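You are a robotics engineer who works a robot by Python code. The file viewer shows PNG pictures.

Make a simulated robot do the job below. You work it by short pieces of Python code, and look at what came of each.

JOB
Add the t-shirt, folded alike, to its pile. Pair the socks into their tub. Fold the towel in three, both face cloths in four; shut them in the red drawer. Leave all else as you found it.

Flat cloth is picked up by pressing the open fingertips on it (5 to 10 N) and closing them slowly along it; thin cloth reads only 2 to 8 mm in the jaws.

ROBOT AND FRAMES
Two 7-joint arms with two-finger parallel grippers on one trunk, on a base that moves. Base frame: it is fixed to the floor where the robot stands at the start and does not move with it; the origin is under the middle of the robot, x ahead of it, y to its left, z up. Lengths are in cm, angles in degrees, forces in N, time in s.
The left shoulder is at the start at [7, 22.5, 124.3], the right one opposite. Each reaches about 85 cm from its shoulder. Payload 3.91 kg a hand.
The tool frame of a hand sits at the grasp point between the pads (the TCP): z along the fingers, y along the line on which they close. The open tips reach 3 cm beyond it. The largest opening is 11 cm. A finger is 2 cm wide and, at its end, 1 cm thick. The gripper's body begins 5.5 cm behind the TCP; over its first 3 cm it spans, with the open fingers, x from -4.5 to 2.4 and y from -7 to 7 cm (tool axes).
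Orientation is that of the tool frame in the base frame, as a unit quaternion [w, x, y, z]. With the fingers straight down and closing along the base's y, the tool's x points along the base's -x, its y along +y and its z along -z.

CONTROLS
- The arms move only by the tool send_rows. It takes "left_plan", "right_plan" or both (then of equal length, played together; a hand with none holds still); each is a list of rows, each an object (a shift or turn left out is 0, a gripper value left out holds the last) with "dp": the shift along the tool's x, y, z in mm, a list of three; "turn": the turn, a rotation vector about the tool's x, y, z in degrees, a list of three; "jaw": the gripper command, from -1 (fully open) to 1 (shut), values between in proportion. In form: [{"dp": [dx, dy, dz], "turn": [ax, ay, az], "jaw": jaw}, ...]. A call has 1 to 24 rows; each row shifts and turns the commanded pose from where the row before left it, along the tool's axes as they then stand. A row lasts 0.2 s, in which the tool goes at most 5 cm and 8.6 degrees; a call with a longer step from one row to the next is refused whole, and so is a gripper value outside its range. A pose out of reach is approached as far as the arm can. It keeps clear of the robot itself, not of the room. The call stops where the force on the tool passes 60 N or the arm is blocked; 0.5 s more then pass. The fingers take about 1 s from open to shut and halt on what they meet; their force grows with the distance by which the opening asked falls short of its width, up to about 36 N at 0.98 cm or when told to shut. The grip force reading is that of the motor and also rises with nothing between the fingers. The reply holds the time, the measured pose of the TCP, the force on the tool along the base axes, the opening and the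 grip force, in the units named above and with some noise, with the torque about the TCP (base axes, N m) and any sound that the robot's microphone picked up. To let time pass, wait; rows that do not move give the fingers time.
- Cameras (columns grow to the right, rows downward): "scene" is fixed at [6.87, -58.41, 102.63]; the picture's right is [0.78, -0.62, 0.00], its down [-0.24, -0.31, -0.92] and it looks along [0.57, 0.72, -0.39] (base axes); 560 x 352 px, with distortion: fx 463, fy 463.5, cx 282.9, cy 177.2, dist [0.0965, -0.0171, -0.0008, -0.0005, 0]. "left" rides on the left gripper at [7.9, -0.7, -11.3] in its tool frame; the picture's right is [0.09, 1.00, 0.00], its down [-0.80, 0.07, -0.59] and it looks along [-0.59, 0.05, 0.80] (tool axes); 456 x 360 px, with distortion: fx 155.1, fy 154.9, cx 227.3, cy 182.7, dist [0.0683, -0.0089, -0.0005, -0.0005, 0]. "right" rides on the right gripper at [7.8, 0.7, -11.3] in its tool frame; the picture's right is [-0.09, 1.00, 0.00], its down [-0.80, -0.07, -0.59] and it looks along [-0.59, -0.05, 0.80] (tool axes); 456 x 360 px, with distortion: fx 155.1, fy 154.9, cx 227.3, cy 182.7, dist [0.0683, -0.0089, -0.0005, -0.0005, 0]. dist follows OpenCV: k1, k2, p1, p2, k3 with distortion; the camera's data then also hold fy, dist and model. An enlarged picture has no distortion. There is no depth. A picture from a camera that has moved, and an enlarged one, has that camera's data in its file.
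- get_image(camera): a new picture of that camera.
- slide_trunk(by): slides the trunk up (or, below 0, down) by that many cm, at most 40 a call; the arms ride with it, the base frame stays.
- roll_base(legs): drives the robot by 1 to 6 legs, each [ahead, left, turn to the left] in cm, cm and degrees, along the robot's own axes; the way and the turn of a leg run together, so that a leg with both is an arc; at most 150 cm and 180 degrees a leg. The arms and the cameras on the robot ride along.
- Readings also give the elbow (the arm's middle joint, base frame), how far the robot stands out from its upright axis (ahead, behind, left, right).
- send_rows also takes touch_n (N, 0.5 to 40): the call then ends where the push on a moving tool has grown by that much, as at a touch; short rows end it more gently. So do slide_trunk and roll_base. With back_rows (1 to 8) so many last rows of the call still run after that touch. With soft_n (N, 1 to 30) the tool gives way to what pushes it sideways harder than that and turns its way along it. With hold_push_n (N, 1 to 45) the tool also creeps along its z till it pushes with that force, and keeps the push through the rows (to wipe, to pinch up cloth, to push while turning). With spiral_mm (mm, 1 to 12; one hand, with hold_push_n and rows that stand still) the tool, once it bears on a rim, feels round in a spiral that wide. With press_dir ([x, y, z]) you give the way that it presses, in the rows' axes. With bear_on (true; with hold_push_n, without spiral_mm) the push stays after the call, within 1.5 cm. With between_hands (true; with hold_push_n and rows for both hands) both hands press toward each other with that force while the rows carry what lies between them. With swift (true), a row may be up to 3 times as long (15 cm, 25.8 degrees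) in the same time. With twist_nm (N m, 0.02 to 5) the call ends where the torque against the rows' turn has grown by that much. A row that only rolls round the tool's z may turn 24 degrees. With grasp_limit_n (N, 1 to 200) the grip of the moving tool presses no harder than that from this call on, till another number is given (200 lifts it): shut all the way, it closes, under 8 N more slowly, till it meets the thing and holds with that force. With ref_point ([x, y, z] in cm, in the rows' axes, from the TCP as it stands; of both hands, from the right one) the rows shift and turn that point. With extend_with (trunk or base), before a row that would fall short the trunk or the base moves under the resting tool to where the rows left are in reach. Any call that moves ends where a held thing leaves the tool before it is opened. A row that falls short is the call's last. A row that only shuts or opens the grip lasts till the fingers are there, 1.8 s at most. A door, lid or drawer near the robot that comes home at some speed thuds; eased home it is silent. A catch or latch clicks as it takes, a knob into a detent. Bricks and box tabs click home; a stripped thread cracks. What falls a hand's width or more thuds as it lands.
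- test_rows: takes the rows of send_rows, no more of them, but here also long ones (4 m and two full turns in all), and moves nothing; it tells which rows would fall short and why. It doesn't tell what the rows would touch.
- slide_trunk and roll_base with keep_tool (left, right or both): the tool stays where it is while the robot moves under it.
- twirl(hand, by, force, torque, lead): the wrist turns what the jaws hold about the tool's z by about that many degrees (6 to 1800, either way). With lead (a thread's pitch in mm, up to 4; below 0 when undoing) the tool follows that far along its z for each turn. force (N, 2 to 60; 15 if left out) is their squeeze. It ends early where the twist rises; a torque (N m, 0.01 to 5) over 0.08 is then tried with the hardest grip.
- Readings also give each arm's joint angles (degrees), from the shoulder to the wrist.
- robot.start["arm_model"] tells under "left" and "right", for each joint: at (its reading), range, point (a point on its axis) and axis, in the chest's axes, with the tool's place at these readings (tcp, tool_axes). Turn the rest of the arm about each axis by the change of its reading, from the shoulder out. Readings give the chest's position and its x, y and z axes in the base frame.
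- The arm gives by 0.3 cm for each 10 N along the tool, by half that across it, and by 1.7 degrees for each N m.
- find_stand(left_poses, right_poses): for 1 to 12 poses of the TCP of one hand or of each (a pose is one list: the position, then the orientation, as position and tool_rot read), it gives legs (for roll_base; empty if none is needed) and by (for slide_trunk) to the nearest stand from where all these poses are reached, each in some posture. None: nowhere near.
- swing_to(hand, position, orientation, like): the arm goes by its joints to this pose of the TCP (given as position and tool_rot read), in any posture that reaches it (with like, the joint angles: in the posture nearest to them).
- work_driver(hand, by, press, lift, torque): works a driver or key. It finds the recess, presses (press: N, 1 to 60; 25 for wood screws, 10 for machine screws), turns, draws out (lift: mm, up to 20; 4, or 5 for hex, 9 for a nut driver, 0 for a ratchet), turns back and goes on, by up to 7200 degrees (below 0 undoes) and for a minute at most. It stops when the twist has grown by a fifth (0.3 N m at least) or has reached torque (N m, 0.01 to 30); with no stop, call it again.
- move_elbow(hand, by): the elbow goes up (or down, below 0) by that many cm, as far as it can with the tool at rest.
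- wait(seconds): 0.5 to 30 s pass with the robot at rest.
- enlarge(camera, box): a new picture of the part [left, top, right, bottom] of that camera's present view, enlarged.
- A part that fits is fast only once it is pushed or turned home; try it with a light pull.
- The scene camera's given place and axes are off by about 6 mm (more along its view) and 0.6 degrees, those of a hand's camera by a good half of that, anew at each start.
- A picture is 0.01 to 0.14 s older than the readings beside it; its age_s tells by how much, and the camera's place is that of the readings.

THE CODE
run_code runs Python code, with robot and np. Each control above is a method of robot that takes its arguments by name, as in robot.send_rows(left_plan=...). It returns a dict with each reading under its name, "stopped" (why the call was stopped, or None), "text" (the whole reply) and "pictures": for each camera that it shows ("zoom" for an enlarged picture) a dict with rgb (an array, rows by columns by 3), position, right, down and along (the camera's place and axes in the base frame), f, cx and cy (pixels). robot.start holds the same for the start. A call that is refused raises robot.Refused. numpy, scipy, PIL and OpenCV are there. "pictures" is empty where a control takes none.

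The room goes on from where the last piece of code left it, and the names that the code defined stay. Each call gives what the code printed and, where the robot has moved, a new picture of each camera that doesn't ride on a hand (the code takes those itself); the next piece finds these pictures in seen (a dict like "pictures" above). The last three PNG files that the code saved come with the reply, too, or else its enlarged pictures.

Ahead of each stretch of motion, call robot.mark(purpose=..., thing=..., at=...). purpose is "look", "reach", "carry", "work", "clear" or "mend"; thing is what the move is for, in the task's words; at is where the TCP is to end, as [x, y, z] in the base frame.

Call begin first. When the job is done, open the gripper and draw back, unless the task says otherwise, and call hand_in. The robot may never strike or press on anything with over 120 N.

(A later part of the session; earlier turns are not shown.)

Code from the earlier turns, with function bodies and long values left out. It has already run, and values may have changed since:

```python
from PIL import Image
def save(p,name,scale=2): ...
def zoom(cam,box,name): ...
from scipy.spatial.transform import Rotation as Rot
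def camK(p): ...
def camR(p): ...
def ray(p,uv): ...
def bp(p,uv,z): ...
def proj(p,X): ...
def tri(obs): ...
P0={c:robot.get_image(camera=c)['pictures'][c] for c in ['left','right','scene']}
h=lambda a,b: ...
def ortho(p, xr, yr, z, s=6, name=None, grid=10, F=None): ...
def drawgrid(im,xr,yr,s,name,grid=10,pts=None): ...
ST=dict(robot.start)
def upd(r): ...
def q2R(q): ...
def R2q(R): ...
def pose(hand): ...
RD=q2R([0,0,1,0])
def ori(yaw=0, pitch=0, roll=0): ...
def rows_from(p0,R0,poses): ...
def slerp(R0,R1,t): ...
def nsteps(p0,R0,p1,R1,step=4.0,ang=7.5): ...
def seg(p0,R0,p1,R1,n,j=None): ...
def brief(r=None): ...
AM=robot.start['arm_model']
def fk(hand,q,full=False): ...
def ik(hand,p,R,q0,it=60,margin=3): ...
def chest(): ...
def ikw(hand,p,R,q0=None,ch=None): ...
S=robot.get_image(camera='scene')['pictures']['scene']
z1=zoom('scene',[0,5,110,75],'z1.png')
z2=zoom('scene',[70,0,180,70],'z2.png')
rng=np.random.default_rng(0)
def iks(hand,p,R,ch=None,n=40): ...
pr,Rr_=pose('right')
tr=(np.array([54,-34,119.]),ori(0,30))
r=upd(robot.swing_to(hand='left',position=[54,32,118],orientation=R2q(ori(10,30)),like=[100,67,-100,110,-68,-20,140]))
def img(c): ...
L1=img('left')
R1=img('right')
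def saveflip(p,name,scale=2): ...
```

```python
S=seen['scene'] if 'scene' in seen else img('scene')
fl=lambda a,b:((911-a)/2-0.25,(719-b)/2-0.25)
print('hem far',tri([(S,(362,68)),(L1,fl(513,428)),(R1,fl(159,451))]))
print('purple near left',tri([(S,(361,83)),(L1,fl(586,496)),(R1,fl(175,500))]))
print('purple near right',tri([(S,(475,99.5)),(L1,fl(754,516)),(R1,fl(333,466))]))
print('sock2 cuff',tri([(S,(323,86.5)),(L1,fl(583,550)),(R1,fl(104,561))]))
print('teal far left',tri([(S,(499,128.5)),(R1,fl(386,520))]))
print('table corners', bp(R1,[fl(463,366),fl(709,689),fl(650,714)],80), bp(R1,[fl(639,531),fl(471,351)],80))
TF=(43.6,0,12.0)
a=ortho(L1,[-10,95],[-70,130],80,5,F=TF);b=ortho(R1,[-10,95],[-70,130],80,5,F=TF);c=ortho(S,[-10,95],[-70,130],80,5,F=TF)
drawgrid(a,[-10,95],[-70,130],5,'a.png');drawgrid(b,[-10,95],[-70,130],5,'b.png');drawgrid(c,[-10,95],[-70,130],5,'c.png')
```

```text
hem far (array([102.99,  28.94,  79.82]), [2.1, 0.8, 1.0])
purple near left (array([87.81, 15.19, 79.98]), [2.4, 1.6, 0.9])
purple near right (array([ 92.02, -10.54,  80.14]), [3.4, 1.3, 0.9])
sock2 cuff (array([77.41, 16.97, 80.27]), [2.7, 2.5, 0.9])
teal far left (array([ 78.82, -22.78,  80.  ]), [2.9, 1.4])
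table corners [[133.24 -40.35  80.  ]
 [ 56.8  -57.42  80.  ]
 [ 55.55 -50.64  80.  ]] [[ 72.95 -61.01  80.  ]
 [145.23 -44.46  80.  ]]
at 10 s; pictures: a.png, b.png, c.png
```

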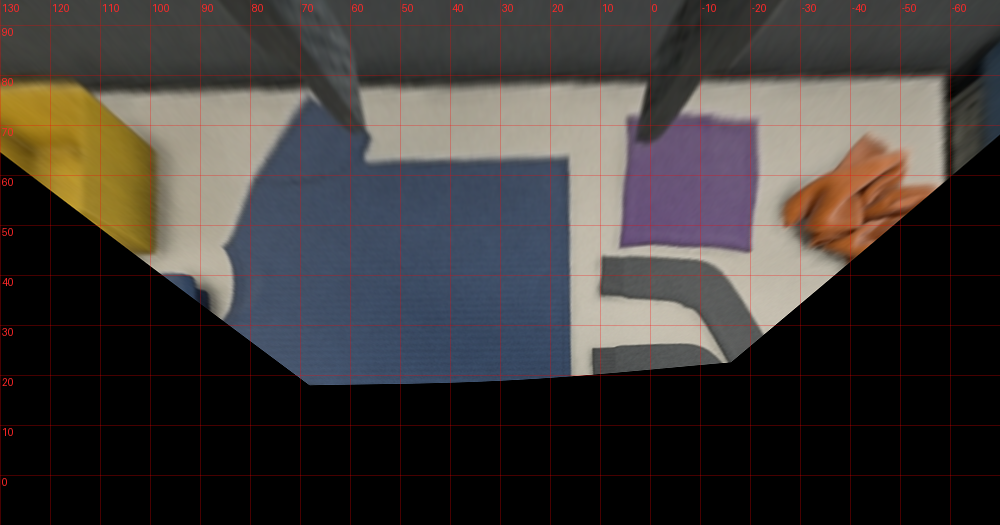

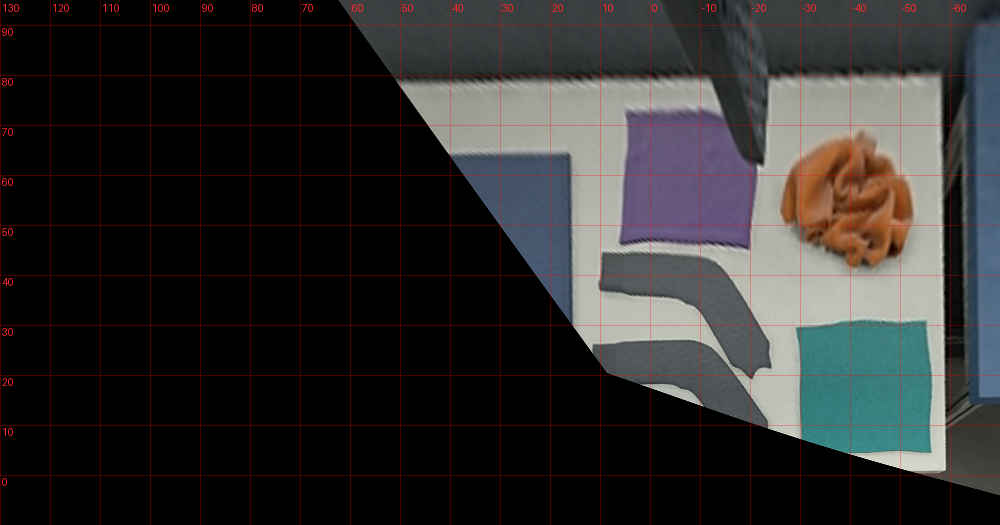

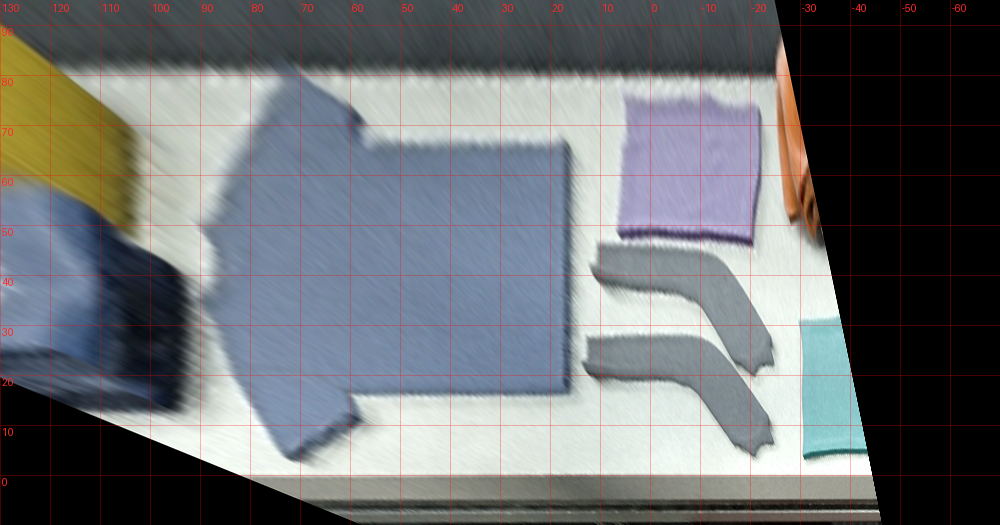

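```python
pr,Rr_=pose('right')
for zt in (72,85,100):
    way=[(np.array([38,-10,zt+0.]),ori(0,0),None)]+[(np.array([x,-10+min(10,(38-x)),zt+0.]),ori(0,0),None) for x in np.arange(36,6,-2.)]
    t=robot.test_rows(right_plan=rows_from(pr,Rr_,way))['text']; print(zt,t)
print(bp(P0['left'],[h(455,100),h(370,92),h(530,57)],20),bp(P0['left'],[h(455,100),h(370,92),h(530,57)],10))
print(tri([(P0['left'],h(370,88)),(P0['right'],h(650,45))]))
z=robot.enlarge(camera='right',box=[210,125,280,175])['pictures']['zoom'];saveflip(z,'z1.png')
z=robot.enlarge(camera='right',box=[265,0,456,150])['pictures']['zoom'];saveflip(z,'z2.png')
```

```text
72 every row is in reach
85 every row is in reach
100 right hand would fall short: row 4, 5, 6, 7, 8, 9, 10, 11, 12, 13, 14, 15, 16 (row 4: joint 5, 7 at its end (1 is at the shoulder); short by 2.3 cm and 0.0 degrees; no clear posture reaches the last pose from here; it does with the base -10.0 cm ahead and 0.0 to the left; it does with the tool turned by [21.0, 21.0, 0.0] degrees about the base axes; with extend_with the robot looks for a place from which the rows are in reach)
[[25.03  6.81 20.  ]
 [25.45 -7.74 20.  ]
 [19.04 18.51 20.  ]] [[24.51  6.78 10.  ]
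 [24.98 -9.77 10.  ]
 [17.69 20.09 10.  ]]
(array([26.94, -3.64, 39.63]), [5.3, 5.5])
at 10 s; pictures: scene, z1.png, z2.png
```

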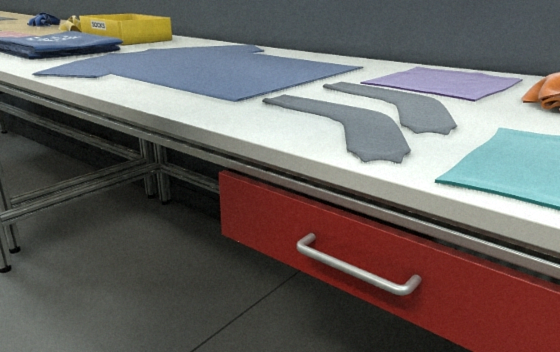

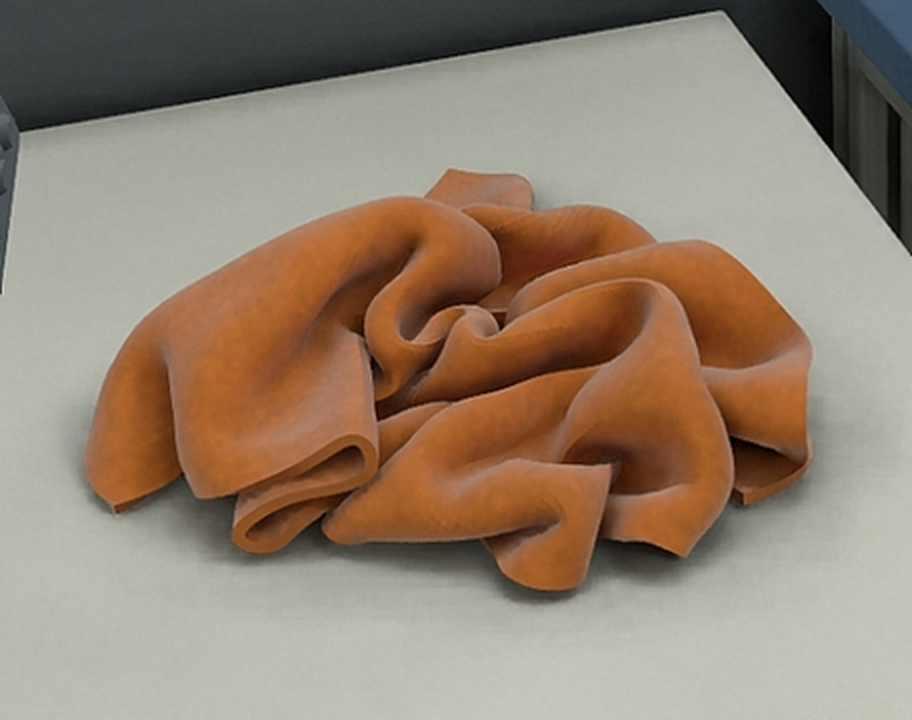

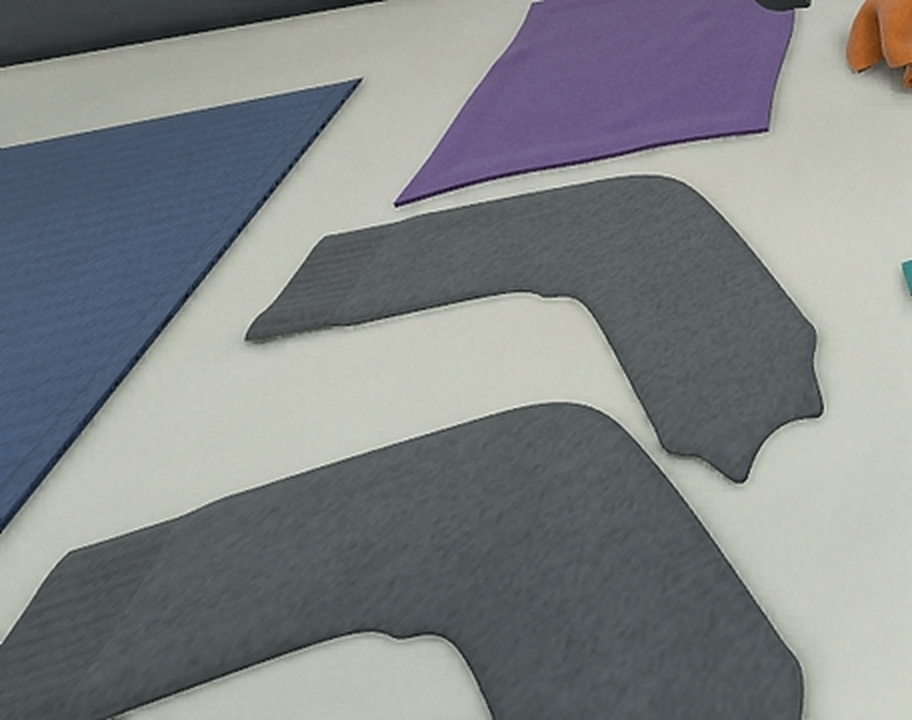

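```python
for zt in (62,72,80):
    xs=np.arange(20,-24,-2.)
    way=[(np.array([38,-10,zt+0.]),ori(0,0),None)]+[(np.array([x,0,zt+0.]),ori(0,0),None) for x in xs]
    t=robot.test_rows(right_plan=rows_from(pr,Rr_,way))['text']; print(zt,t)
print(list(zip(range(2,30),xs)))
```

```text
62 right hand would fall short: row 1, 2, 10, 11, 12, 13, 14, 15, 16, 17, 18, 19, 20, 21, 22, 23 (row 1: the arm is stretched; short by 3.6 cm and 2.0 degrees; the last pose is in reach with the trunk moved by -15.0 cm; with extend_with the robot looks for a place from which the rows are in reach)
72 right hand would fall short: row 10, 11, 12, 13, 14, 15, 16, 17, 18, 19, 20, 21, 22, 23 (row 10: the arm would meet the robot's body; short by 1.0 cm and 0.0 degrees; another posture of the arm reaches the last pose; with extend_with the robot looks for a place from which the rows are in reach)
80 right hand would fall short: row 10, 11, 12, 13, 14, 15, 16, 17, 18, 19, 20, 21, 22, 23 (row 10: the arm would meet the robot's body; short by 0.8 cm and 0.0 degrees; another posture of the arm reaches the last pose; with extend_with the robot looks for a place from which the rows are in reach)
[(2, np.float64(20.0)), (3, np.float64(18.0)), (4, np.float64(16.0)), (5, np.float64(14.0)), (6, np.float64(12.0)), (7, np.float64(10.0)), (8, np.float64(8.0)), (9, np.float64(6.0)), (10, np.float64(4.0)), (11, np.float64(2.0)), (12, np.float64(0.0)), (13, np.float64(-2.0)), (14, np.float64(-4.0)), (15, np.float64(-6.0)), (16, np.float64(-8.0)), (17, np.float64(-10.0)), (18, np.float64(-12.0)), (19, np.float64(-14.0)), (20, np.float64(-16.0)), (21, np.float64(-18.0)), (22, np.float64(-20.0)), (23, np.float64(-22.0))]
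at 10 s; pictures: scene
```

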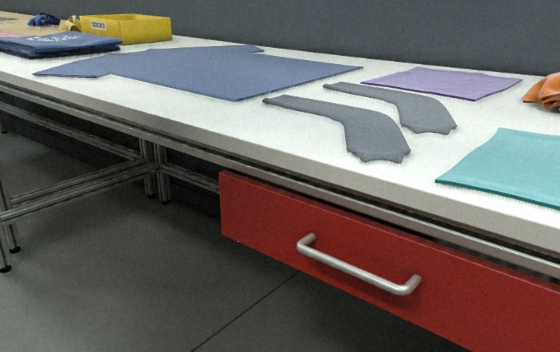

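```python
ca,sa=np.cos(np.radians(TF[2])),np.sin(np.radians(TF[2]))
def W(u,v,z=0): return np.array([TF[0]+ca*u-sa*v,TF[1]+sa*u+ca*v,z])
def T(p):
    p=np.array(p,float);dx=p[...,0]-TF[0];dy=p[...,1]-TF[1]
    return np.stack([ca*dx+sa*dy,-sa*dx+ca*dy,p[...,2]],-1)
def O(yaw=0,pitch=0,roll=0): return ori(yaw+TF[2],pitch,roll)
def leg_to(u,v,hd=0):
    x,y,h0=ST['robot x, y, heading'];t=W(u,v);th=np.radians(hd+TF[2]-h0);a=np.radians(h0)
    d=np.array([[np.cos(a),np.sin(a)],[-np.sin(a),np.cos(a)]])@(t[:2]-[x,y])
    if abs(th)>1e-4:
        V=np.array([[np.sin(th),-(1-np.cos(th))],[1-np.cos(th),np.sin(th)]])/th;d=np.linalg.solve(V,d)
    return [float(d[0]),float(d[1]),float(np.degrees(th))]
RT=Rot.from_euler('z',TF[2],degrees=True)
def brief(r=None):
    s='t=%.1f stopped=%s'%(ST['time_s'],ST.get('stopped'))
    for hd in('left','right'):
        p,R=pose(hd);R=RT.inv()*R
        s+='\n %s T=%s z=%s y=%s F=%s open=%.2f grip=%.1f j=%s'%(hd,T(p),R.apply([0,0,1]),R.apply([0,1,0]),RT.inv().apply(np.array(ST[hd+'_ft_force'])),ST[hd+'_opening'],ST[hd+'_grasp_force'],np.round(ST[hd+'_joint angles']).astype(int))
    b=ST['robot x, y, heading']
    s+='\n baseT=%s hd=%.1f chestz=%.1f'%(T([b[0],b[1],0])[:2],b[2]-TF[2],ST['chest position'][2])
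    print(s)
lg=leg_to(-30,56);print(lg)
robot.mark(purpose='reach',thing='the t-shirt',at=list(W(23,88,118)))
r=upd(robot.roll_base(legs=[lg]));brief()
L2=img('left');R2=img('right');saveflip(L2,'l.png');saveflip(R2,'r.png')
```

```text
[7.344850607712637, 48.02640564960462, 12.1]
t=13.3 stopped=None
 left T=[ 23.77  87.59 117.97] z=[ 0.49  0.08 -0.87] y=[-0.17  0.99  0.  ] F=[ 1.14  0.06 -0.2 ] open=11.00 grip=0.1 j=[ 99  68 -98 111 -70 -20 140]
 right T=[ 23.18  22.   119.2 ] z=[ 0.5  -0.   -0.87] y=[0. 1. 0.] F=[-0.16  2.59 -1.1 ] open=11.00 grip=0.0 j=[ 106   74 -104  111  -65  -14  125]
 baseT=[-30.34  55.7 ] hd=-0.3 chestz=140.3
at 13 s; pictures: scene, l.png, r.png
```

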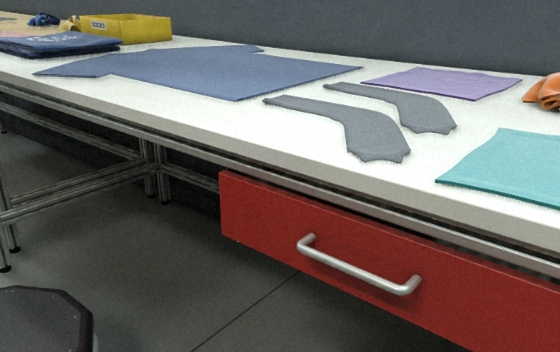

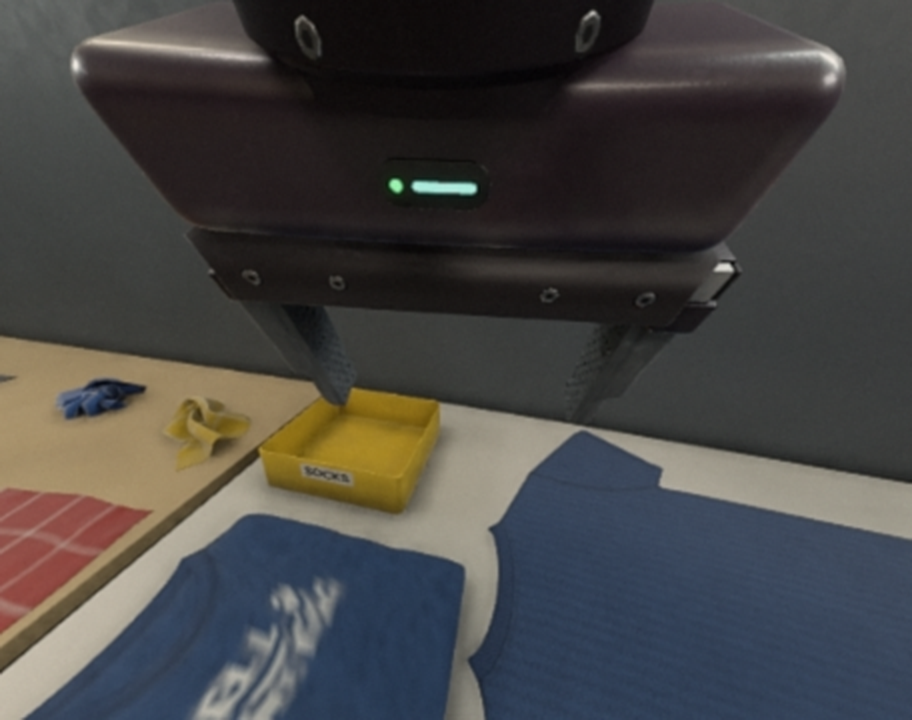

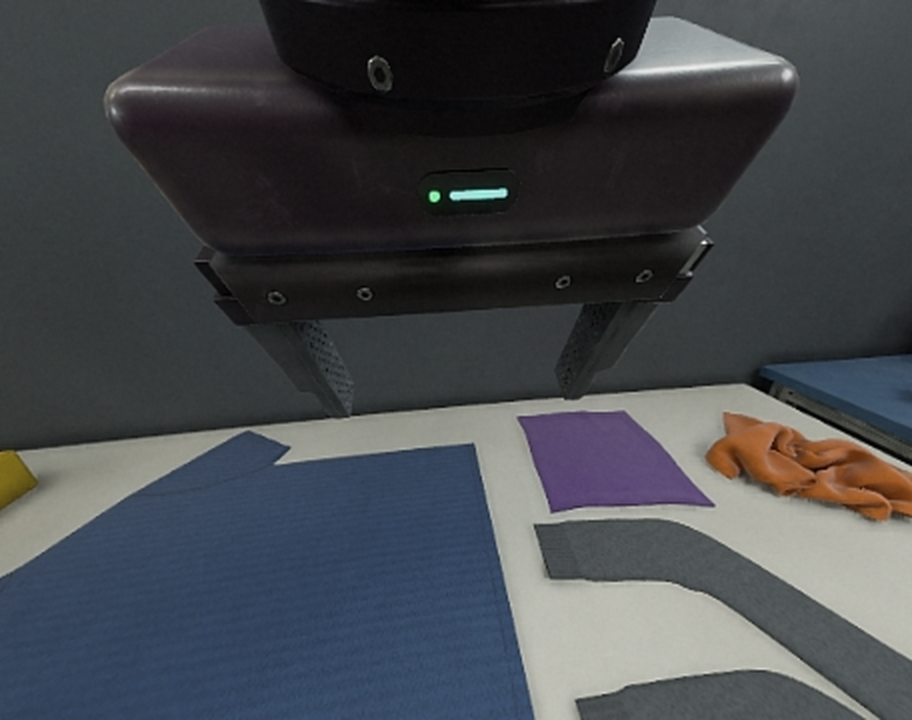

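```python
def omap(p,ur,vr,z,name,s=8,grid=5,pts=None):
    a=ortho(p,ur,vr,z,s,F=TF);drawgrid(a,ur,vr,s,name,grid,pts);return a
zL=robot.enlarge(camera='left',box=[180,0,456,180])['pictures']['zoom']
omap(zL,[0,80],[50,140],85,'a.png',9)
omap(zL,[0,80],[50,140],80,'b.png',9)
z=robot.enlarge(camera='left',box=[200,0,420,130])['pictures']['zoom'];saveflip(z,'z1.png')
print(T(tri([(S,(116.5,33.5)),(L2,fl(464,567))])[0]))
print('tub',T(tri([(S,(119,21)),(L2,fl(403,478))])[0]),T(tri([(S,(169,17.5)),(L2,fl(439,401))])[0]),T(tri([(S,(81,16.5)),(L2,fl(260,447))])[0]))
```

```text
[36.44 88.05 85.59]
tub [44.9  99.29 87.98] [ 66.48 100.33  87.96] [ 45.15 123.89  87.94]
at 13 s; pictures: a.png, b.png, z1.png
```

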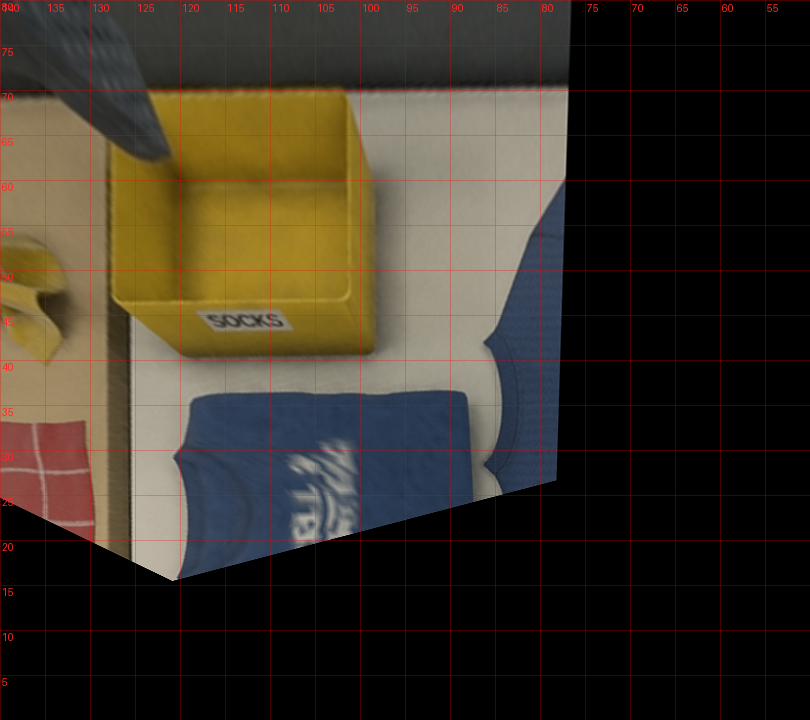

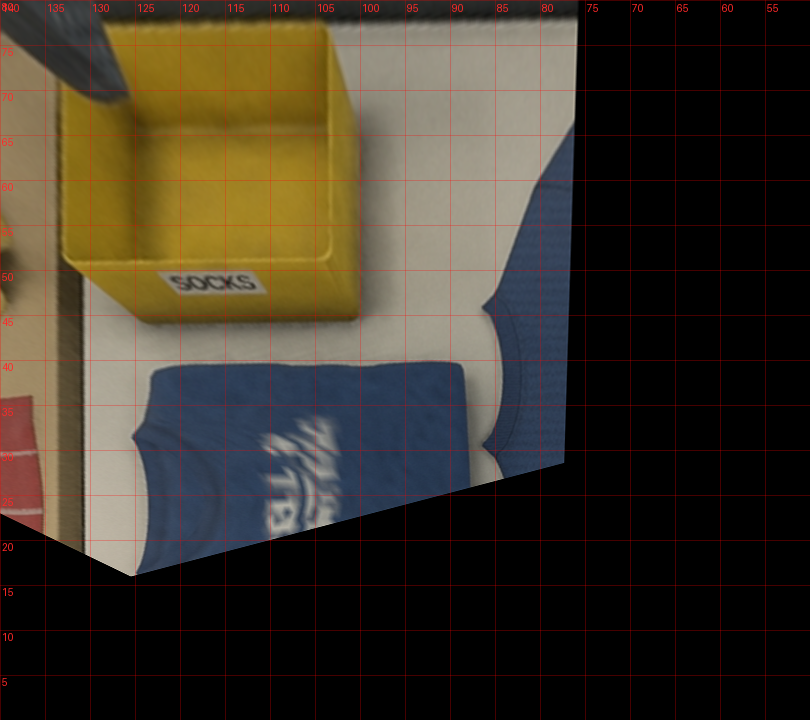

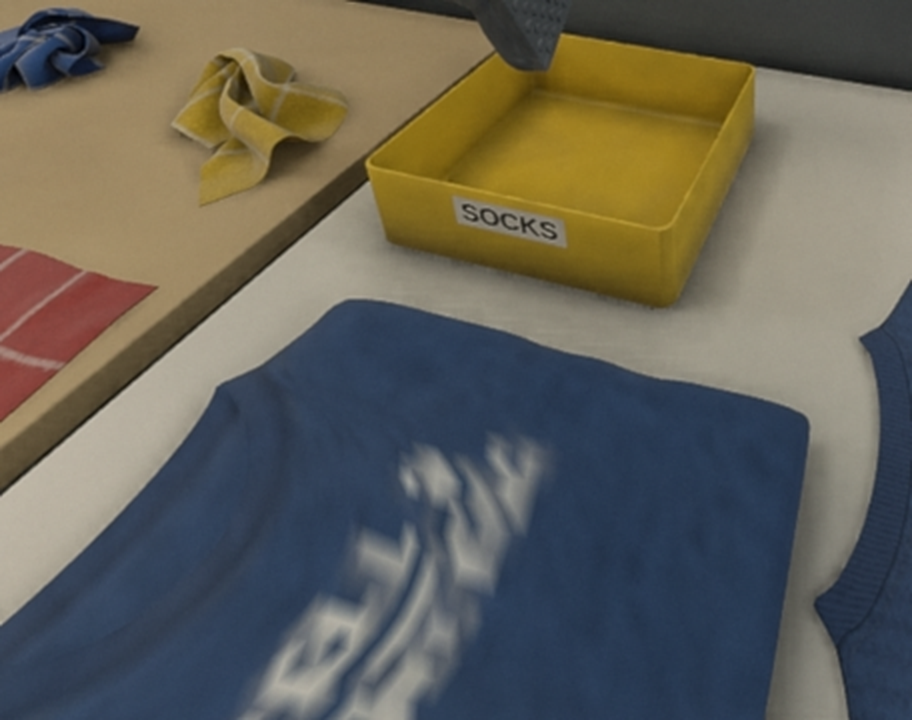

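```python
def chest_at(u,v,z,hd=0):
    return W(u,v,z),Rot.from_euler('z',hd+TF[2],degrees=True)
def ikn(hand,p,R,q0,ch,it=80):
    # IK with null-space pull away from limits
    c,Rc=ch;p=Rc.inv().apply(np.array(p,float)-c);Rm=(Rc.inv()*R).as_matrix()
    q=np.array(q0,float);rg=np.array(AM[hand]['range']);mid=rg.mean(1);hw=(rg[:,1]-rg[:,0])/2
    for k in range(it):
        pp,Rt,pts,axs=fk(hand,q,True)
        e=np.r_[p-pp,Rot.from_matrix(Rm@Rt.T).as_rotvec()*20]
        J=np.r_[np.cross(axs,pp-pts).T,axs.T*20]
        Ji=J.T@np.linalg.inv(J@J.T+2*np.eye(6))
        dq=Ji@e
        if k<it-15:
            g=-((q-mid)/hw)**7*0.15; dq=dq+(np.eye(7)-Ji@J)@g
        elif np.linalg.norm(e)<0.03: break
        s=np.abs(dq).max()
        if s>0.25:dq*=0.25/s
        q=np.clip(q+np.degrees(dq),rg[:,0]+2,rg[:,1]-2)
    return q,np.linalg.norm(e),np.minimum(q-rg[:,0],rg[:,1]-q).min()
QN=[60,50,-60,90,-50,-30,60]
def feas(hand,poses,ch,q0=QN):
    out=[];q=q0
    for (u,v,z,R) in poses:
        q,e,m=ikn(hand,W(u,v,z),R,q,ch,50);out.append('%s'%(int(m) if e<0.2 else 'X%.0f'%e))
    return out
# tilt about v with closing along u
def OU(hand,tilt=0,dyaw=0):
    return RT*Rot.from_euler('y',-tilt,degrees=True)*Rot.from_euler('z',(-90 if hand=='left' else 90)+dyaw,degrees=True)*RD
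Lp=[(5,68,83,OU('left')),(-12,66,85,OU('left')),(7,66,98,OU('left')),(27,66,84,OU('left',-20))]
Rp=[(17,19,83,OU('right')),(0,17,85,OU('right')),(7,17,90,OU('right')),(14,17,84,OU('right',-20))]
for bu in(-30,-25):
  for bv in (56,46):
    for cz in (140,132,124):
        ch=chest_at(bu,bv,cz);print(bu,bv,cz,feas('left',Lp,ch),feas('right',Rp,ch))
```

```text
-30 56 140 ['23', '27', '14', 'X21'] ['28', '40', '26', '10']
-30 56 132 ['15', '13', '15', 'X16'] ['19', '31', '16', '9']
-30 56 124 ['14', '5', '15', 'X9'] ['12', '19', '6', '6']
-30 46 140 ['28', '27', '12', 'X19'] ['26', '35', '22', '11']
-30 46 132 ['18', '13', '11', 'X14'] ['18', '24', '14', '11']
-30 46 124 ['12', 'X2', '9', 'X5'] ['12', '14', '8', '9']
-25 56 140 ['25', '30', '13', 'X15'] ['30', '41', '31', '12']
-25 56 132 ['15', '10', '15', '5'] ['21', '27', '21', '9']
-25 56 124 ['13', 'X0', '11', '10'] ['12', '16', '8', '5']
-25 46 140 ['32', '24', '11', 'X10'] ['27', '35', '25', '13']
-25 46 132 ['19', '9', '9', '10'] ['18', '21', '15', '11']
-25 46 124 ['11', 'X6', '6', '9'] ['12', '8', '6', '9']
at 13 s; pictures: none, as the robot has not moved
```

```python
from scipy.interpolate import PchipInterpolator
from scipy.spatial.transform import Slerp
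def jaw_for(w): return float(np.clip(1-2*w/11.,-1,1))
JAW={'left':-1.,'right':-1.}
def build(keys,step=3.5,ang=7.0,nmin=1,start=None):
    """keys: {hand:[(u,v,z,R or None,jaw or None),...]} same count for both hands; smooth path through them"""
    P={};Rs={};Js={}
    for hd,ks in keys.items():
        p0,R0=(start or {}).get(hd) or pose(hd);ps=[p0];rs=[R0];js=[JAW[hd]]
        for k in ks:
            ps.append(W(*k[:3]));rs.append(k[3] if len(k)>3 and k[3] is not None else rs[-1]);js.append(k[4] if len(k)>4 and k[4] is not None else js[-1])
        P[hd]=np.array(ps);Rs[hd]=Rot.concatenate(rs);Js[hd]=np.array(js)
    K=len(ps)
    d=np.array([max(max(np.linalg.norm(P[h_][i+1]-P[h_][i])/step,np.degrees((Rs[h_][i].inv()*Rs[h_][i+1]).magnitude())/ang,0.2) for h_ in keys) for i in range(K-1)])
    s=np.r_[0,np.cumsum(d)]
    n=max(nmin,int(np.ceil(s[-1])))
    while True:
        t=np.linspace(0,s[-1],n+1);out={};ok=True
        for hd in keys:
            pp=PchipInterpolator(s,P[hd])(t) if K>2 else P[hd][0]+np.outer(t/s[-1],P[hd][1]-P[hd][0])
            rr=Slerp(s,Rs[hd])(np.clip(t,0,s[-1]));jj=np.interp(t,s,Js[hd]);chg=np.ptp(Js[hd])>1e-6
            if np.linalg.norm(np.diff(pp,axis=0),axis=1).max()>4.9: ok=False
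            out[hd]=rows_from(pp[0],rr[0],[(pp[i],rr[i],jj[i] if chg else None) for i in range(1,n+1)])
        if ok: return out,{hd:float(Js[hd][-1]) for hd in keys}
        n+=1
def test(keys,**kw):
    out,_=build(keys,**kw);n=len(next(iter(out.values())))
    if n>24:
        kw=dict(kw);print('rows',n,'-> coarse test')
        # merge rows pairwise by rebuilding coarse
        out={hd:coarse(hd,rows,int(np.ceil(n/24))) for hd,rows in out.items()}
    t=robot.test_rows(**{hd+'_plan':v for hd,v in out.items()})['text'];print(n,'rows:',t);return t
def coarse(hd,rows,k):
    p=np.zeros(3);R=Rot.identity();ps=[]
    for i,r_ in enumerate(rows):
        p=p+R.apply(np.array(r_['dp'])/10);R=R*Rot.from_rotvec(np.radians(r_['turn']))
        if (i+1)%k==0 or i==len(rows)-1: ps.append((p.copy(),R,None))
    return rows_from(np.zeros(3),Rot.identity(),ps)
def go(keys,step=3.5,ang=7.0,nmin=1,**kw):
    out,jf=build(keys,step,ang,nmin);n=len(next(iter(out.values())))
    nc=int(np.ceil(n/24));b=np.linspace(0,n,nc+1).round().astype(int)
    for i in range(nc):
        r=upd(robot.send_rows(**{hd+'_plan':v[b[i]:b[i+1]] for hd,v in out.items()},**kw))
        for hd,v in out.items():
            if 'jaw' in v[b[i+1]-1]: JAW[hd]=v[b[i+1]-1]['jaw']
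        ex=[l for l in r['text'].split('\n') if not l.split(':')[0] in robot.start]
        if ex: print('EXTRA',ex)
        if r['stopped']: print('STOPPED',r['stopped']);break
    return r
robot.mark(purpose='reach',thing='the t-shirt (near sleeve and hem corner)',at=list(W(5,68,83)))
r=upd(robot.roll_base(legs=[leg_to(-24,54)]))
r=upd(robot.slide_trunk(by=-8));brief()
k={'left':[(12,80,108,O(-5,5),jaw_for(8))],'right':[(17,22,106,O(20,5),jaw_for(8))]}
test(k)
```

```text
t=16.5 stopped=None
 left T=[ 29.87  86.01 110.1 ] z=[ 0.49  0.08 -0.87] y=[-0.17  0.99  0.  ] F=[0.43 0.11 1.8 ] open=11.00 grip=0.0 j=[100  68 -98 111 -70 -20 140]
 right T=[ 29.51  20.43 111.22] z=[ 0.5  -0.   -0.87] y=[ 0.  1. -0.] F=[ 0.66  1.19 -1.9 ] open=11.00 grip=0.0 j=[ 106   74 -104  111  -65  -13  125]
 baseT=[-24.38  54.09] hd=-0.2 chestz=132.3
6 rows: every row is in reach
at 16 s; pictures: scene
```

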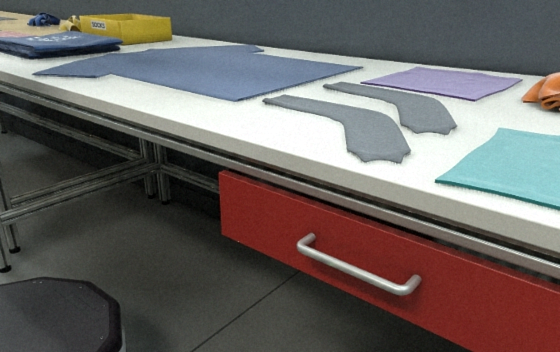

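```python
L3=img('left');R3=img('right')
k={'left':[(11,79,108,O(-10,3),jaw_for(8))],'right':[(15,22,106,O(20,3),jaw_for(8))]}
go(k);brief()
L4=img('left');R4=img('right')
def zm(c,box): return robot.enlarge(camera=c,box=box)['pictures']['zoom']
zL4=zm('left',[0,0,456,200]);zR4=zm('right',[0,0,456,200])
omap(L4,[-5,50],[45,130],85.3,'a.png',11)
omap(L4,[-5,50],[25,110],80,'b.png',11)
omap(R4,[-5,50],[-15,70],80,'c.png',11)
```

```text
EXTRA ["left joints allow a turn about the tool's z of: [320.0, -20.0]", "right joints allow a turn about the tool's z of: [50.0, -280.0]"]
t=19.2 stopped=None
 left T=[ 11.13  78.98 107.87] z=[ 0.05 -0.01 -1.  ] y=[0.17 0.99 0.  ] F=[1.81 0.33 0.3 ] open=7.99 grip=0.0 j=[ 120   67 -118  135  -81    5  146]
 right T=[ 15.13  21.89 105.84] z=[ 0.05  0.02 -1.  ] y=[-0.34  0.94 -0.  ] F=[ 1.18 -1.17  0.5 ] open=8.03 grip=0.0 j=[ 109   76 -111  121  -82    1  115]
 baseT=[-24.38  54.09] hd=-0.2 chestz=132.2
at 19 s; pictures: scene, a.png, b.png, c.png
```

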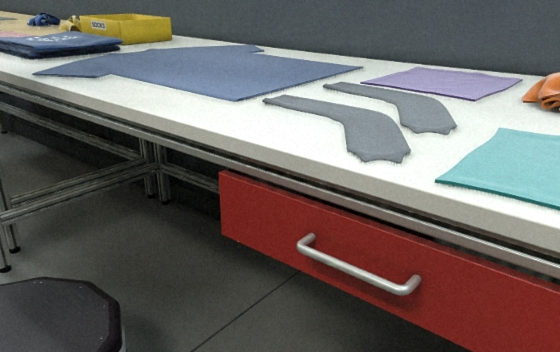

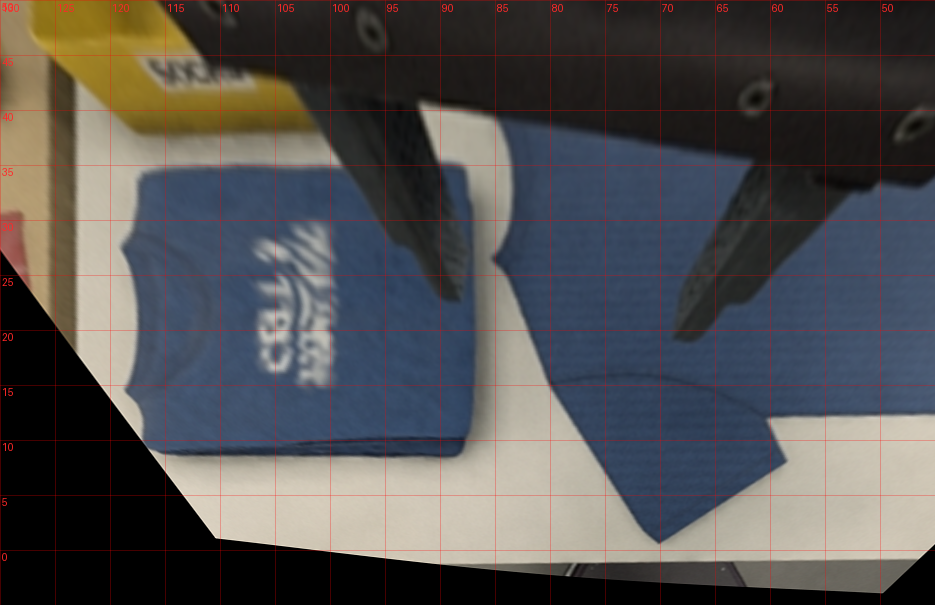

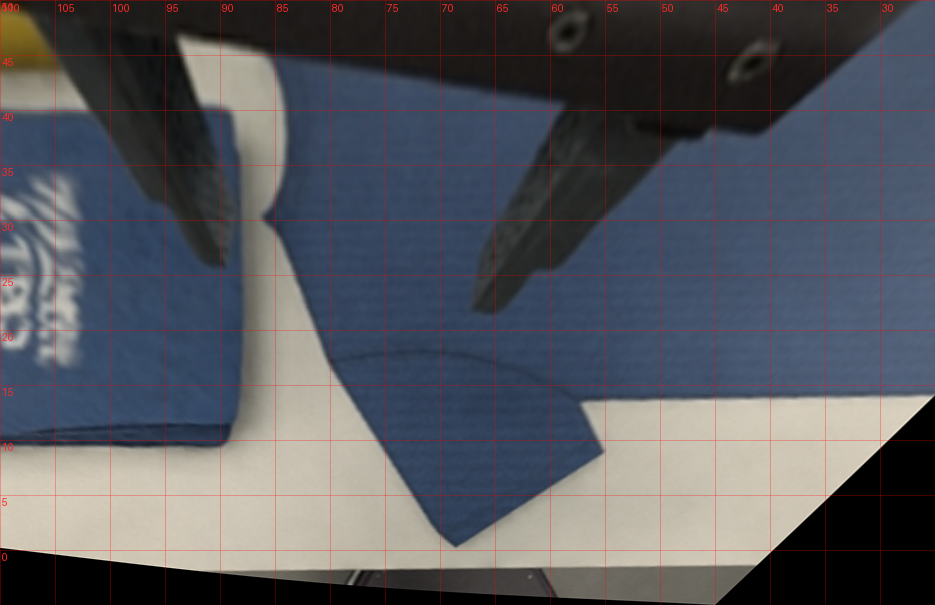

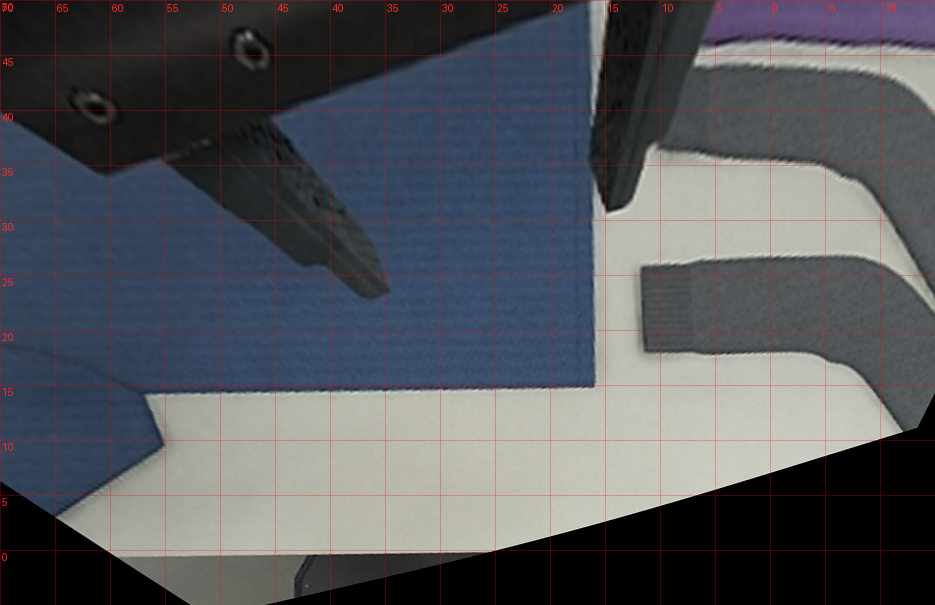

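```python
def px(p,x,y,s,umax,vmax,z): return proj(p,W(umax-y/s,vmax-x/s,z))[0]
obs={}
def add(name,p,uv): obs.setdefault(name,[]).append((p,np.array(uv,float)))
for n_,xy in dict(tipN=(456,547),lowN=(604,452),pitN=(580,401),colN=(261,216)).items(): add(n_,L4,px(L4,*xy,11,50,110,80))
for n_,xy in dict(hemN=(595,387),lowN=(164,444),pitN=(144,394),s1n=(645,351),s1f=(641,267)).items(): add(n_,R4,px(R4,*xy,11,50,70,80))
for n_,uv in dict(colF=fl(489,529),colN=fl(468,661),tipF=fl(583,431),lowF=fl(661,468),pitF=fl(660,488)).items(): add(n_,L2,uv)
for n_,uv in dict(tipF=fl(250,431),lowF=fl(290,447),pitF=fl(273,463),hemF=fl(474,443),pNL=fl(551,512),pNR=fl(715,506),pFL=fl(517,416),s2f=fl(533,524),s2n=fl(549,578),s1f=fl(577,698)).items(): add(n_,R2,uv)
for n_,uv in dict(hemF=fl(513,428),pNL=fl(586,496),pNR=fl(754,516),pFL=fl(556,411),s2n=fl(583,550),s2f=fl(569,504),s1f=fl(603,646),colF=fl(124,473),tipF=fl(308,390),pitF=fl(333,420)).items(): add(n_,L1,uv)
for n_,uv in dict(hemF=fl(159,451),pNL=fl(175,500),pNR=fl(333,466),s2n=fl(104,561),s2f=fl(143,514),tFL=fl(386,520)).items(): add(n_,R1,uv)
for n_,uv in dict(hemF=(362,68),pNL=(361,83),pNR=(475,99.5),s2n=(323,86.5),tFL=(499,128.5),hemN=(235,100),tipN=(32.5,74.3),s1n=(262.5,100.3)).items(): add(n_,S,uv)
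for n_,o in obs.items():
    print(n_,[T(bp(p,uv,80))[:2] for p,uv in o], T(tri(o)[0]) if len(o)>1 else '')
omap(L3,[15,85],[45,130],80,'a.png',11);omap(R3,[15,85],[-15,70],80,'b.png',11)
save(zL4,'c.png')
```

```text
tipN [array([ 0.27, 68.55]), array([ 2.93, 71.51])] [ 0.92 68.45 80.59]
lowN [array([ 8.91, 55.09]), array([ 9.64, 55.09])] [ 9.28 55.06 79.97]
pitN [array([13.55, 57.27]), array([14.18, 56.91])] [13.93 57.09 79.73]
colN [array([30.36, 86.27]), array([30.45, 86.33])] [30.59 86.34 79.68]
hemN [array([14.82, 15.91]), array([17.16, 16.93])] [15.13 15.6  80.45]
s1n [array([18.09, 11.36]), array([20.55, 12.52])] [18.34 11.12 80.45]
s1f [array([25.73, 11.73]), array([26.25, 11.3 ]), array([25.42, 11.5 ])] [26.33 11.17 78.83]
colF [array([45.77, 86.22]), array([45.65, 85.48])] [46.21 86.24 79.42]
tipF [array([75.79, 69.02]), array([76.39, 68.14]), array([74.76, 68.75])] [76.46 68.93 79.47]
lowF [array([68.37, 55.9 ]), array([68.9 , 56.28])] [68.3  55.99 80.26]
pitF [array([62.74, 57.84]), array([64.35, 57.73]), array([62.57, 57.31])] [63.53 57.56 79.76]
hemF [array([64.36, 16.3 ]), array([63.34, 16.27]), array([63.8 , 16.09]), array([64.57, 15.63])] [64.36 16.1  79.76]
pNL [array([46.36,  6.17]), array([45.71,  6.1 ]), array([46.63,  5.99]), array([47.52,  5.74])] [46.54  5.81 79.87]
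pNR [array([ 45.31, -19.75]), array([ 44.82, -20.01]), array([ 45.37, -20.02]), array([ 47.22, -20.28])] [ 45.4  -20.27  79.96]
pFL [array([72.74,  4.63]), array([71.43,  4.51])] [73.13  4.21 79.3 ]
s2f [array([44.58,  9.7 ]), array([43.75,  9.57]), array([45.08,  9.63])] [44.51  9.5  79.93]
s2n [array([36.89, 10.06]), array([36.07,  9.93]), array([37.16, 10.13]), array([38.91, 10.51])] [36.78  9.77 80.15]
tFL [array([ 29.53, -29.23]), array([ 30.1 , -29.92])] [ 29.72 -29.61  80.  ]
at 19 s; pictures: a.png, b.png, c.png
```

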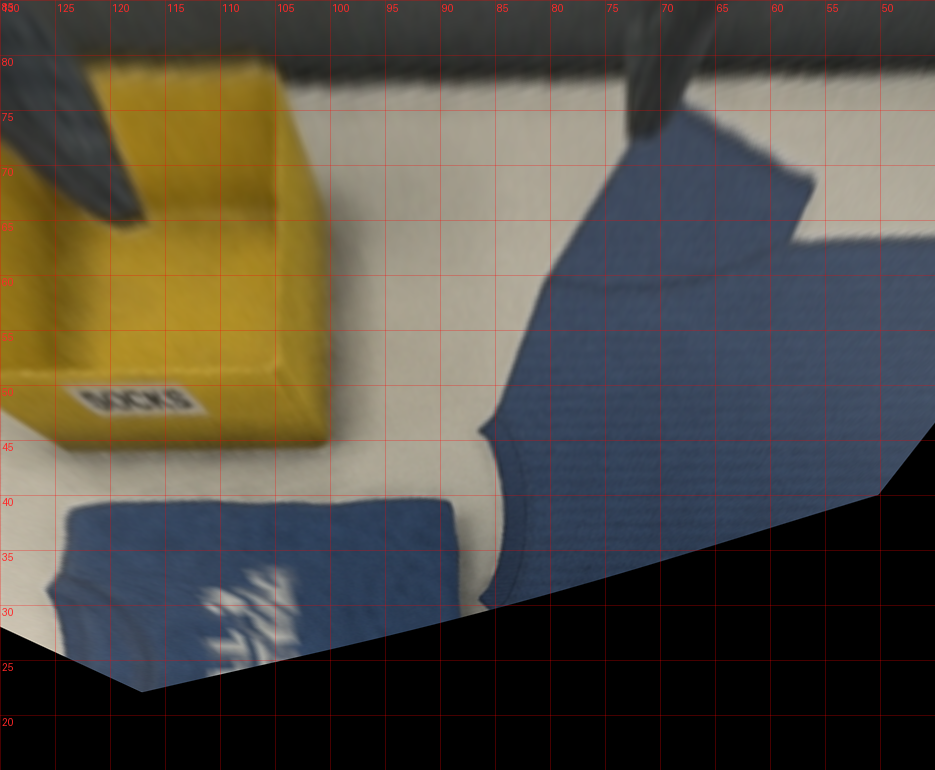

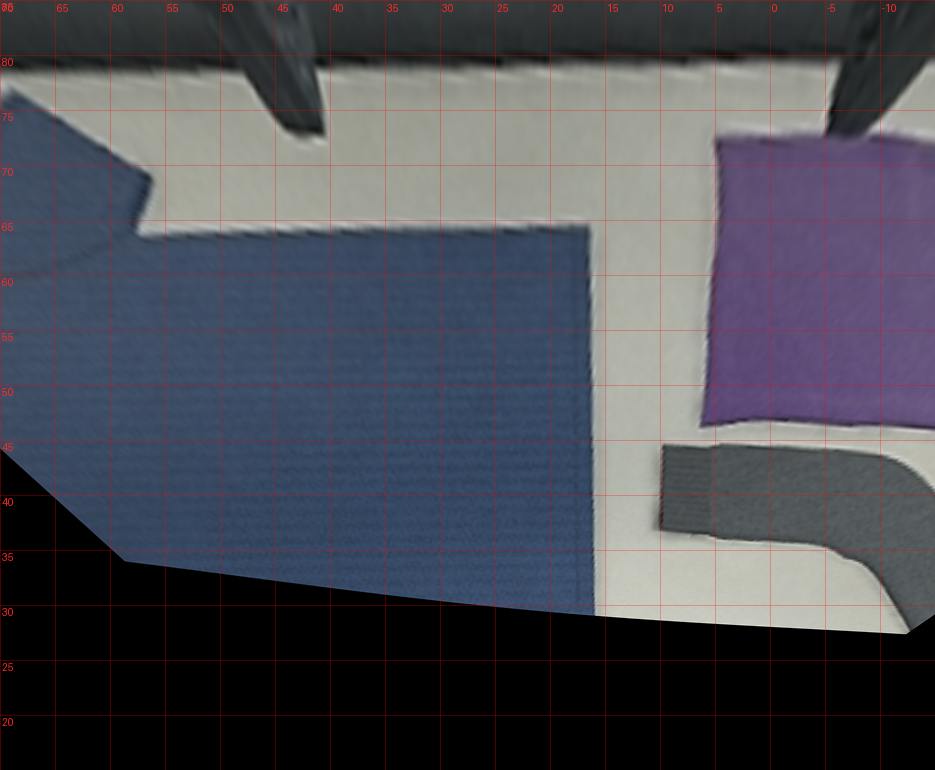

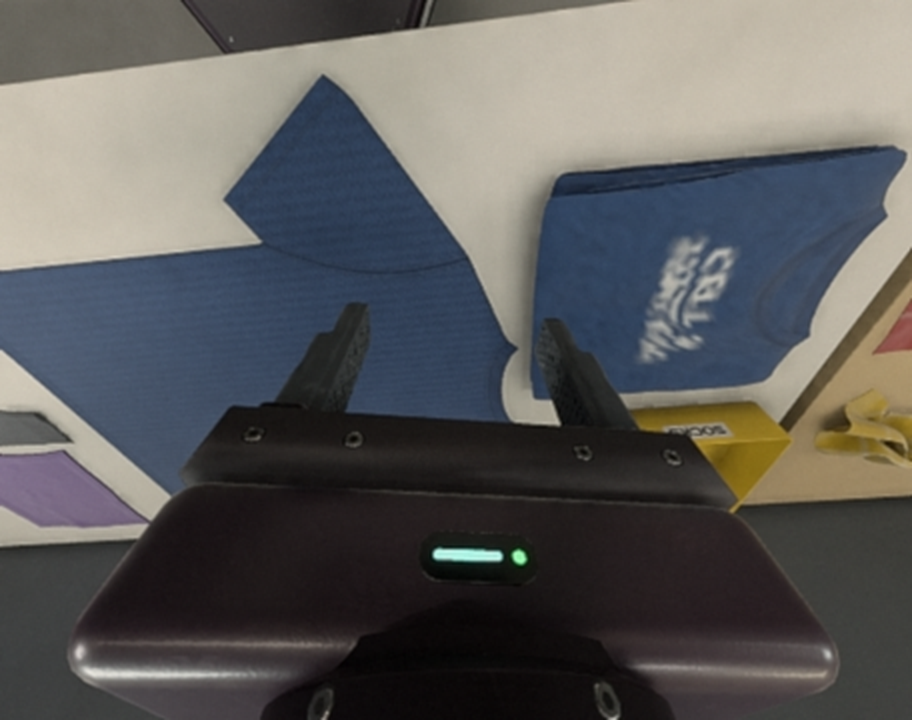

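```python
from scipy.optimize import least_squares
for n_,xy in dict(colF=(477,430),colN=(477,599),lowF=(815,179),pitF=(789,242)).items(): add(n_,L3,px(L3,*xy,11,85,130,80))
for n_,xy in dict(lowF=(153,177),pitF=(136,236),hemF=(589,226),pNL=(701,426),pFL=(716,139),s2f=(663,445),s2n=(660,529)).items(): add(n_,R3,px(R3,*xy,11,85,70,80))
add('pileColF',L3,px(L3,45,591,11,85,130,80));add('pileColF',L4,px(L4,121,246,11,50,130,85.3));add('pileColF',L2,px(L2,173,457,9,80,140,85))
add('pileFR',L3,px(L3,451,501,11,85,130,80));add('pileFR',L4,px(L4,464,166,11,50,130,85.3));add('pileFR',L2,px(L2,465,394,9,80,140,85))
P0S=P0['scene']
for n_,(a_,b_,c_) in dict(hl=(h(625,472),h(210,345),h(617,278)),hr=(h(833,556),h(33,362),h(468,321)),dl=(h(444,468),h(428,291),h(793,196))).items():
    add(n_,S,a_);add(n_,P0['left'],b_);add(n_,P0['right'],c_)
add('tubNR',S,(119,21));add('tubNR',L2,fl(403,478));add('tubNL',S,(81,16.5));add('tubNL',L2,fl(260,447));add('tubFR',S,(169,17.5));add('tubFR',L2,fl(439,401))
kind={id(p):'left' for p in(L1,L2,L3,L4,P0['left'])};kind.update({id(p):'right' for p in(R1,R2,R3,R4,P0['right'])});kind[id(S)]='scene'
def corr(p,c):
    R=camR(p);R2_=Rot.from_rotvec(np.radians(c[:3])).as_matrix()@R
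    q=dict(p);q['position']=np.array(p['position'])+R.T@c[3:6];q['right'],q['down'],q['along']=R2_;return q
names=[n_ for n_ in obs if len(obs[n_])>1];flat=[n_ for n_ in names if n_[:3] not in('pil','tub','hl','hr','dl')]
def res(x):
    C={'left':x[0:6],'right':x[6:12],'scene':x[12:18]};z0=x[18];X=x[19:].reshape(-1,3);r=[]
    for i,n_ in enumerate(names):
        for p,uv in obs[n_]: r+=list((proj(corr(p,C[kind[id(p)]]),X[i])[0]-uv)/0.7)
        if n_ in flat: r.append((X[i,2]-z0)/0.15)
    r+=list(x[0:3]/.3)+list(x[3:6]/.3)+list(x[6:9]/.3)+list(x[9:12]/.3)+list(x[12:15]/.6)+list(x[15:18]/.7)
    return np.array(r)
x0=np.r_[np.zeros(18),80,np.concatenate([tri(obs[n_])[0] for n_ in names])]
so=least_squares(res,x0,loss='soft_l1');x=so.x
print(x[:19],np.sqrt(np.mean(res(x)**2)),np.sqrt(np.mean(res(x0)**2)))
CAL={'left':x[0:6],'right':x[6:12],'scene':x[12:18]}
for n_,X in zip(names,x[19:].reshape(-1,3)): print(n_,T(X))
L4c=corr(L4,CAL['left'])
for z in(83,84,85): print(z,T(bp(L4c,[px(L4,125,390,11,50,130,85.3),px(L4,460,437,11,50,130,85.3),px(L4,460,456,11,50,130,85.3),px(L4,150,450,11,50,130,85.3),px(L4,140,175,11,50,130,85.3),px(L4,300,168,11,50,130,85.3),px(L4,475,300,11,50,130,85.3)],z))[:,:2].tolist())
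```

```text
[ 0.4  -0.42 -0.05 -0.2  -0.   -0.18 -0.02 -0.23  0.04 -0.06 -0.   -0.53 -0.16  0.32  0.35 -0.46  0.25  0.61 80.26] 0.5661075478500897 1.8812360956584337
tipN [ 0.51 68.63 80.3 ]
lowN [ 9.17 55.26 80.25]
pitN [13.81 57.31 80.17]
colN [30.58 86.56 80.26]
hemN [14.55 15.83 80.37]
s1n [17.76 11.38 80.45]
s1f [25.69 11.56 80.23]
colF [46.   86.59 80.2 ]
tipF [76.03 69.38 80.22]
lowF [68.46 56.44 80.29]
pitF [63.41 58.13 80.13]
hemF [63.62 16.69 80.24]
pNL [45.94  6.33 80.22]
pNR [ 45.05 -19.59  80.3 ]
pFL [71.99  4.99 80.26]
s2f [44.11  9.82 80.25]
s2n [36.32 10.2  80.38]
tFL [ 28.99 -28.98  80.21]
pileColF [ 30.31 123.44  82.42]
pileFR [38.04 88.72 82.59]
hl [  0.24 -14.19  67.78]
hr [  0.38 -30.23  67.75]
dl [ 0.17  5.54 60.86]
tubNR [44.1  99.67 88.22]
tubNL [ 44.51 124.68  87.95]
tubFR [ 65.23 100.7   88.42]
83 [[15.497382107136191, 121.92504402522287], [10.95041768081273, 88.87185378110716], [9.089081218240464, 88.86092558472494], [9.589502827752343, 119.37621631172824], [36.81059986044062, 120.70376719784157], [37.48306654633742, 104.83027627799504], [24.415221808975435, 87.47744471868538]]
84 [[15.137995832169596, 120.74670017715522], [10.717590110132729, 88.61350150051612], [8.908061471167088, 88.60287747593836], [9.394554511075427, 118.26881569141098], [35.85798853022163, 119.5594159651447], [36.51173800074936, 104.12774254263567], [23.807619332631397, 87.25790395884518]]
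85 [[14.778609557202998, 119.56835632908755], [10.484762539452737, 88.3551492199251], [8.727041724093715, 88.34482936715177], [9.199606194398518, 117.16141507109373], [34.90537720000265, 118.41506473244782], [35.54040945516131, 103.42520880727628], [23.200016856287355, 87.03836319900499]]
at 19 s; pictures: none, as the robot has not moved
```

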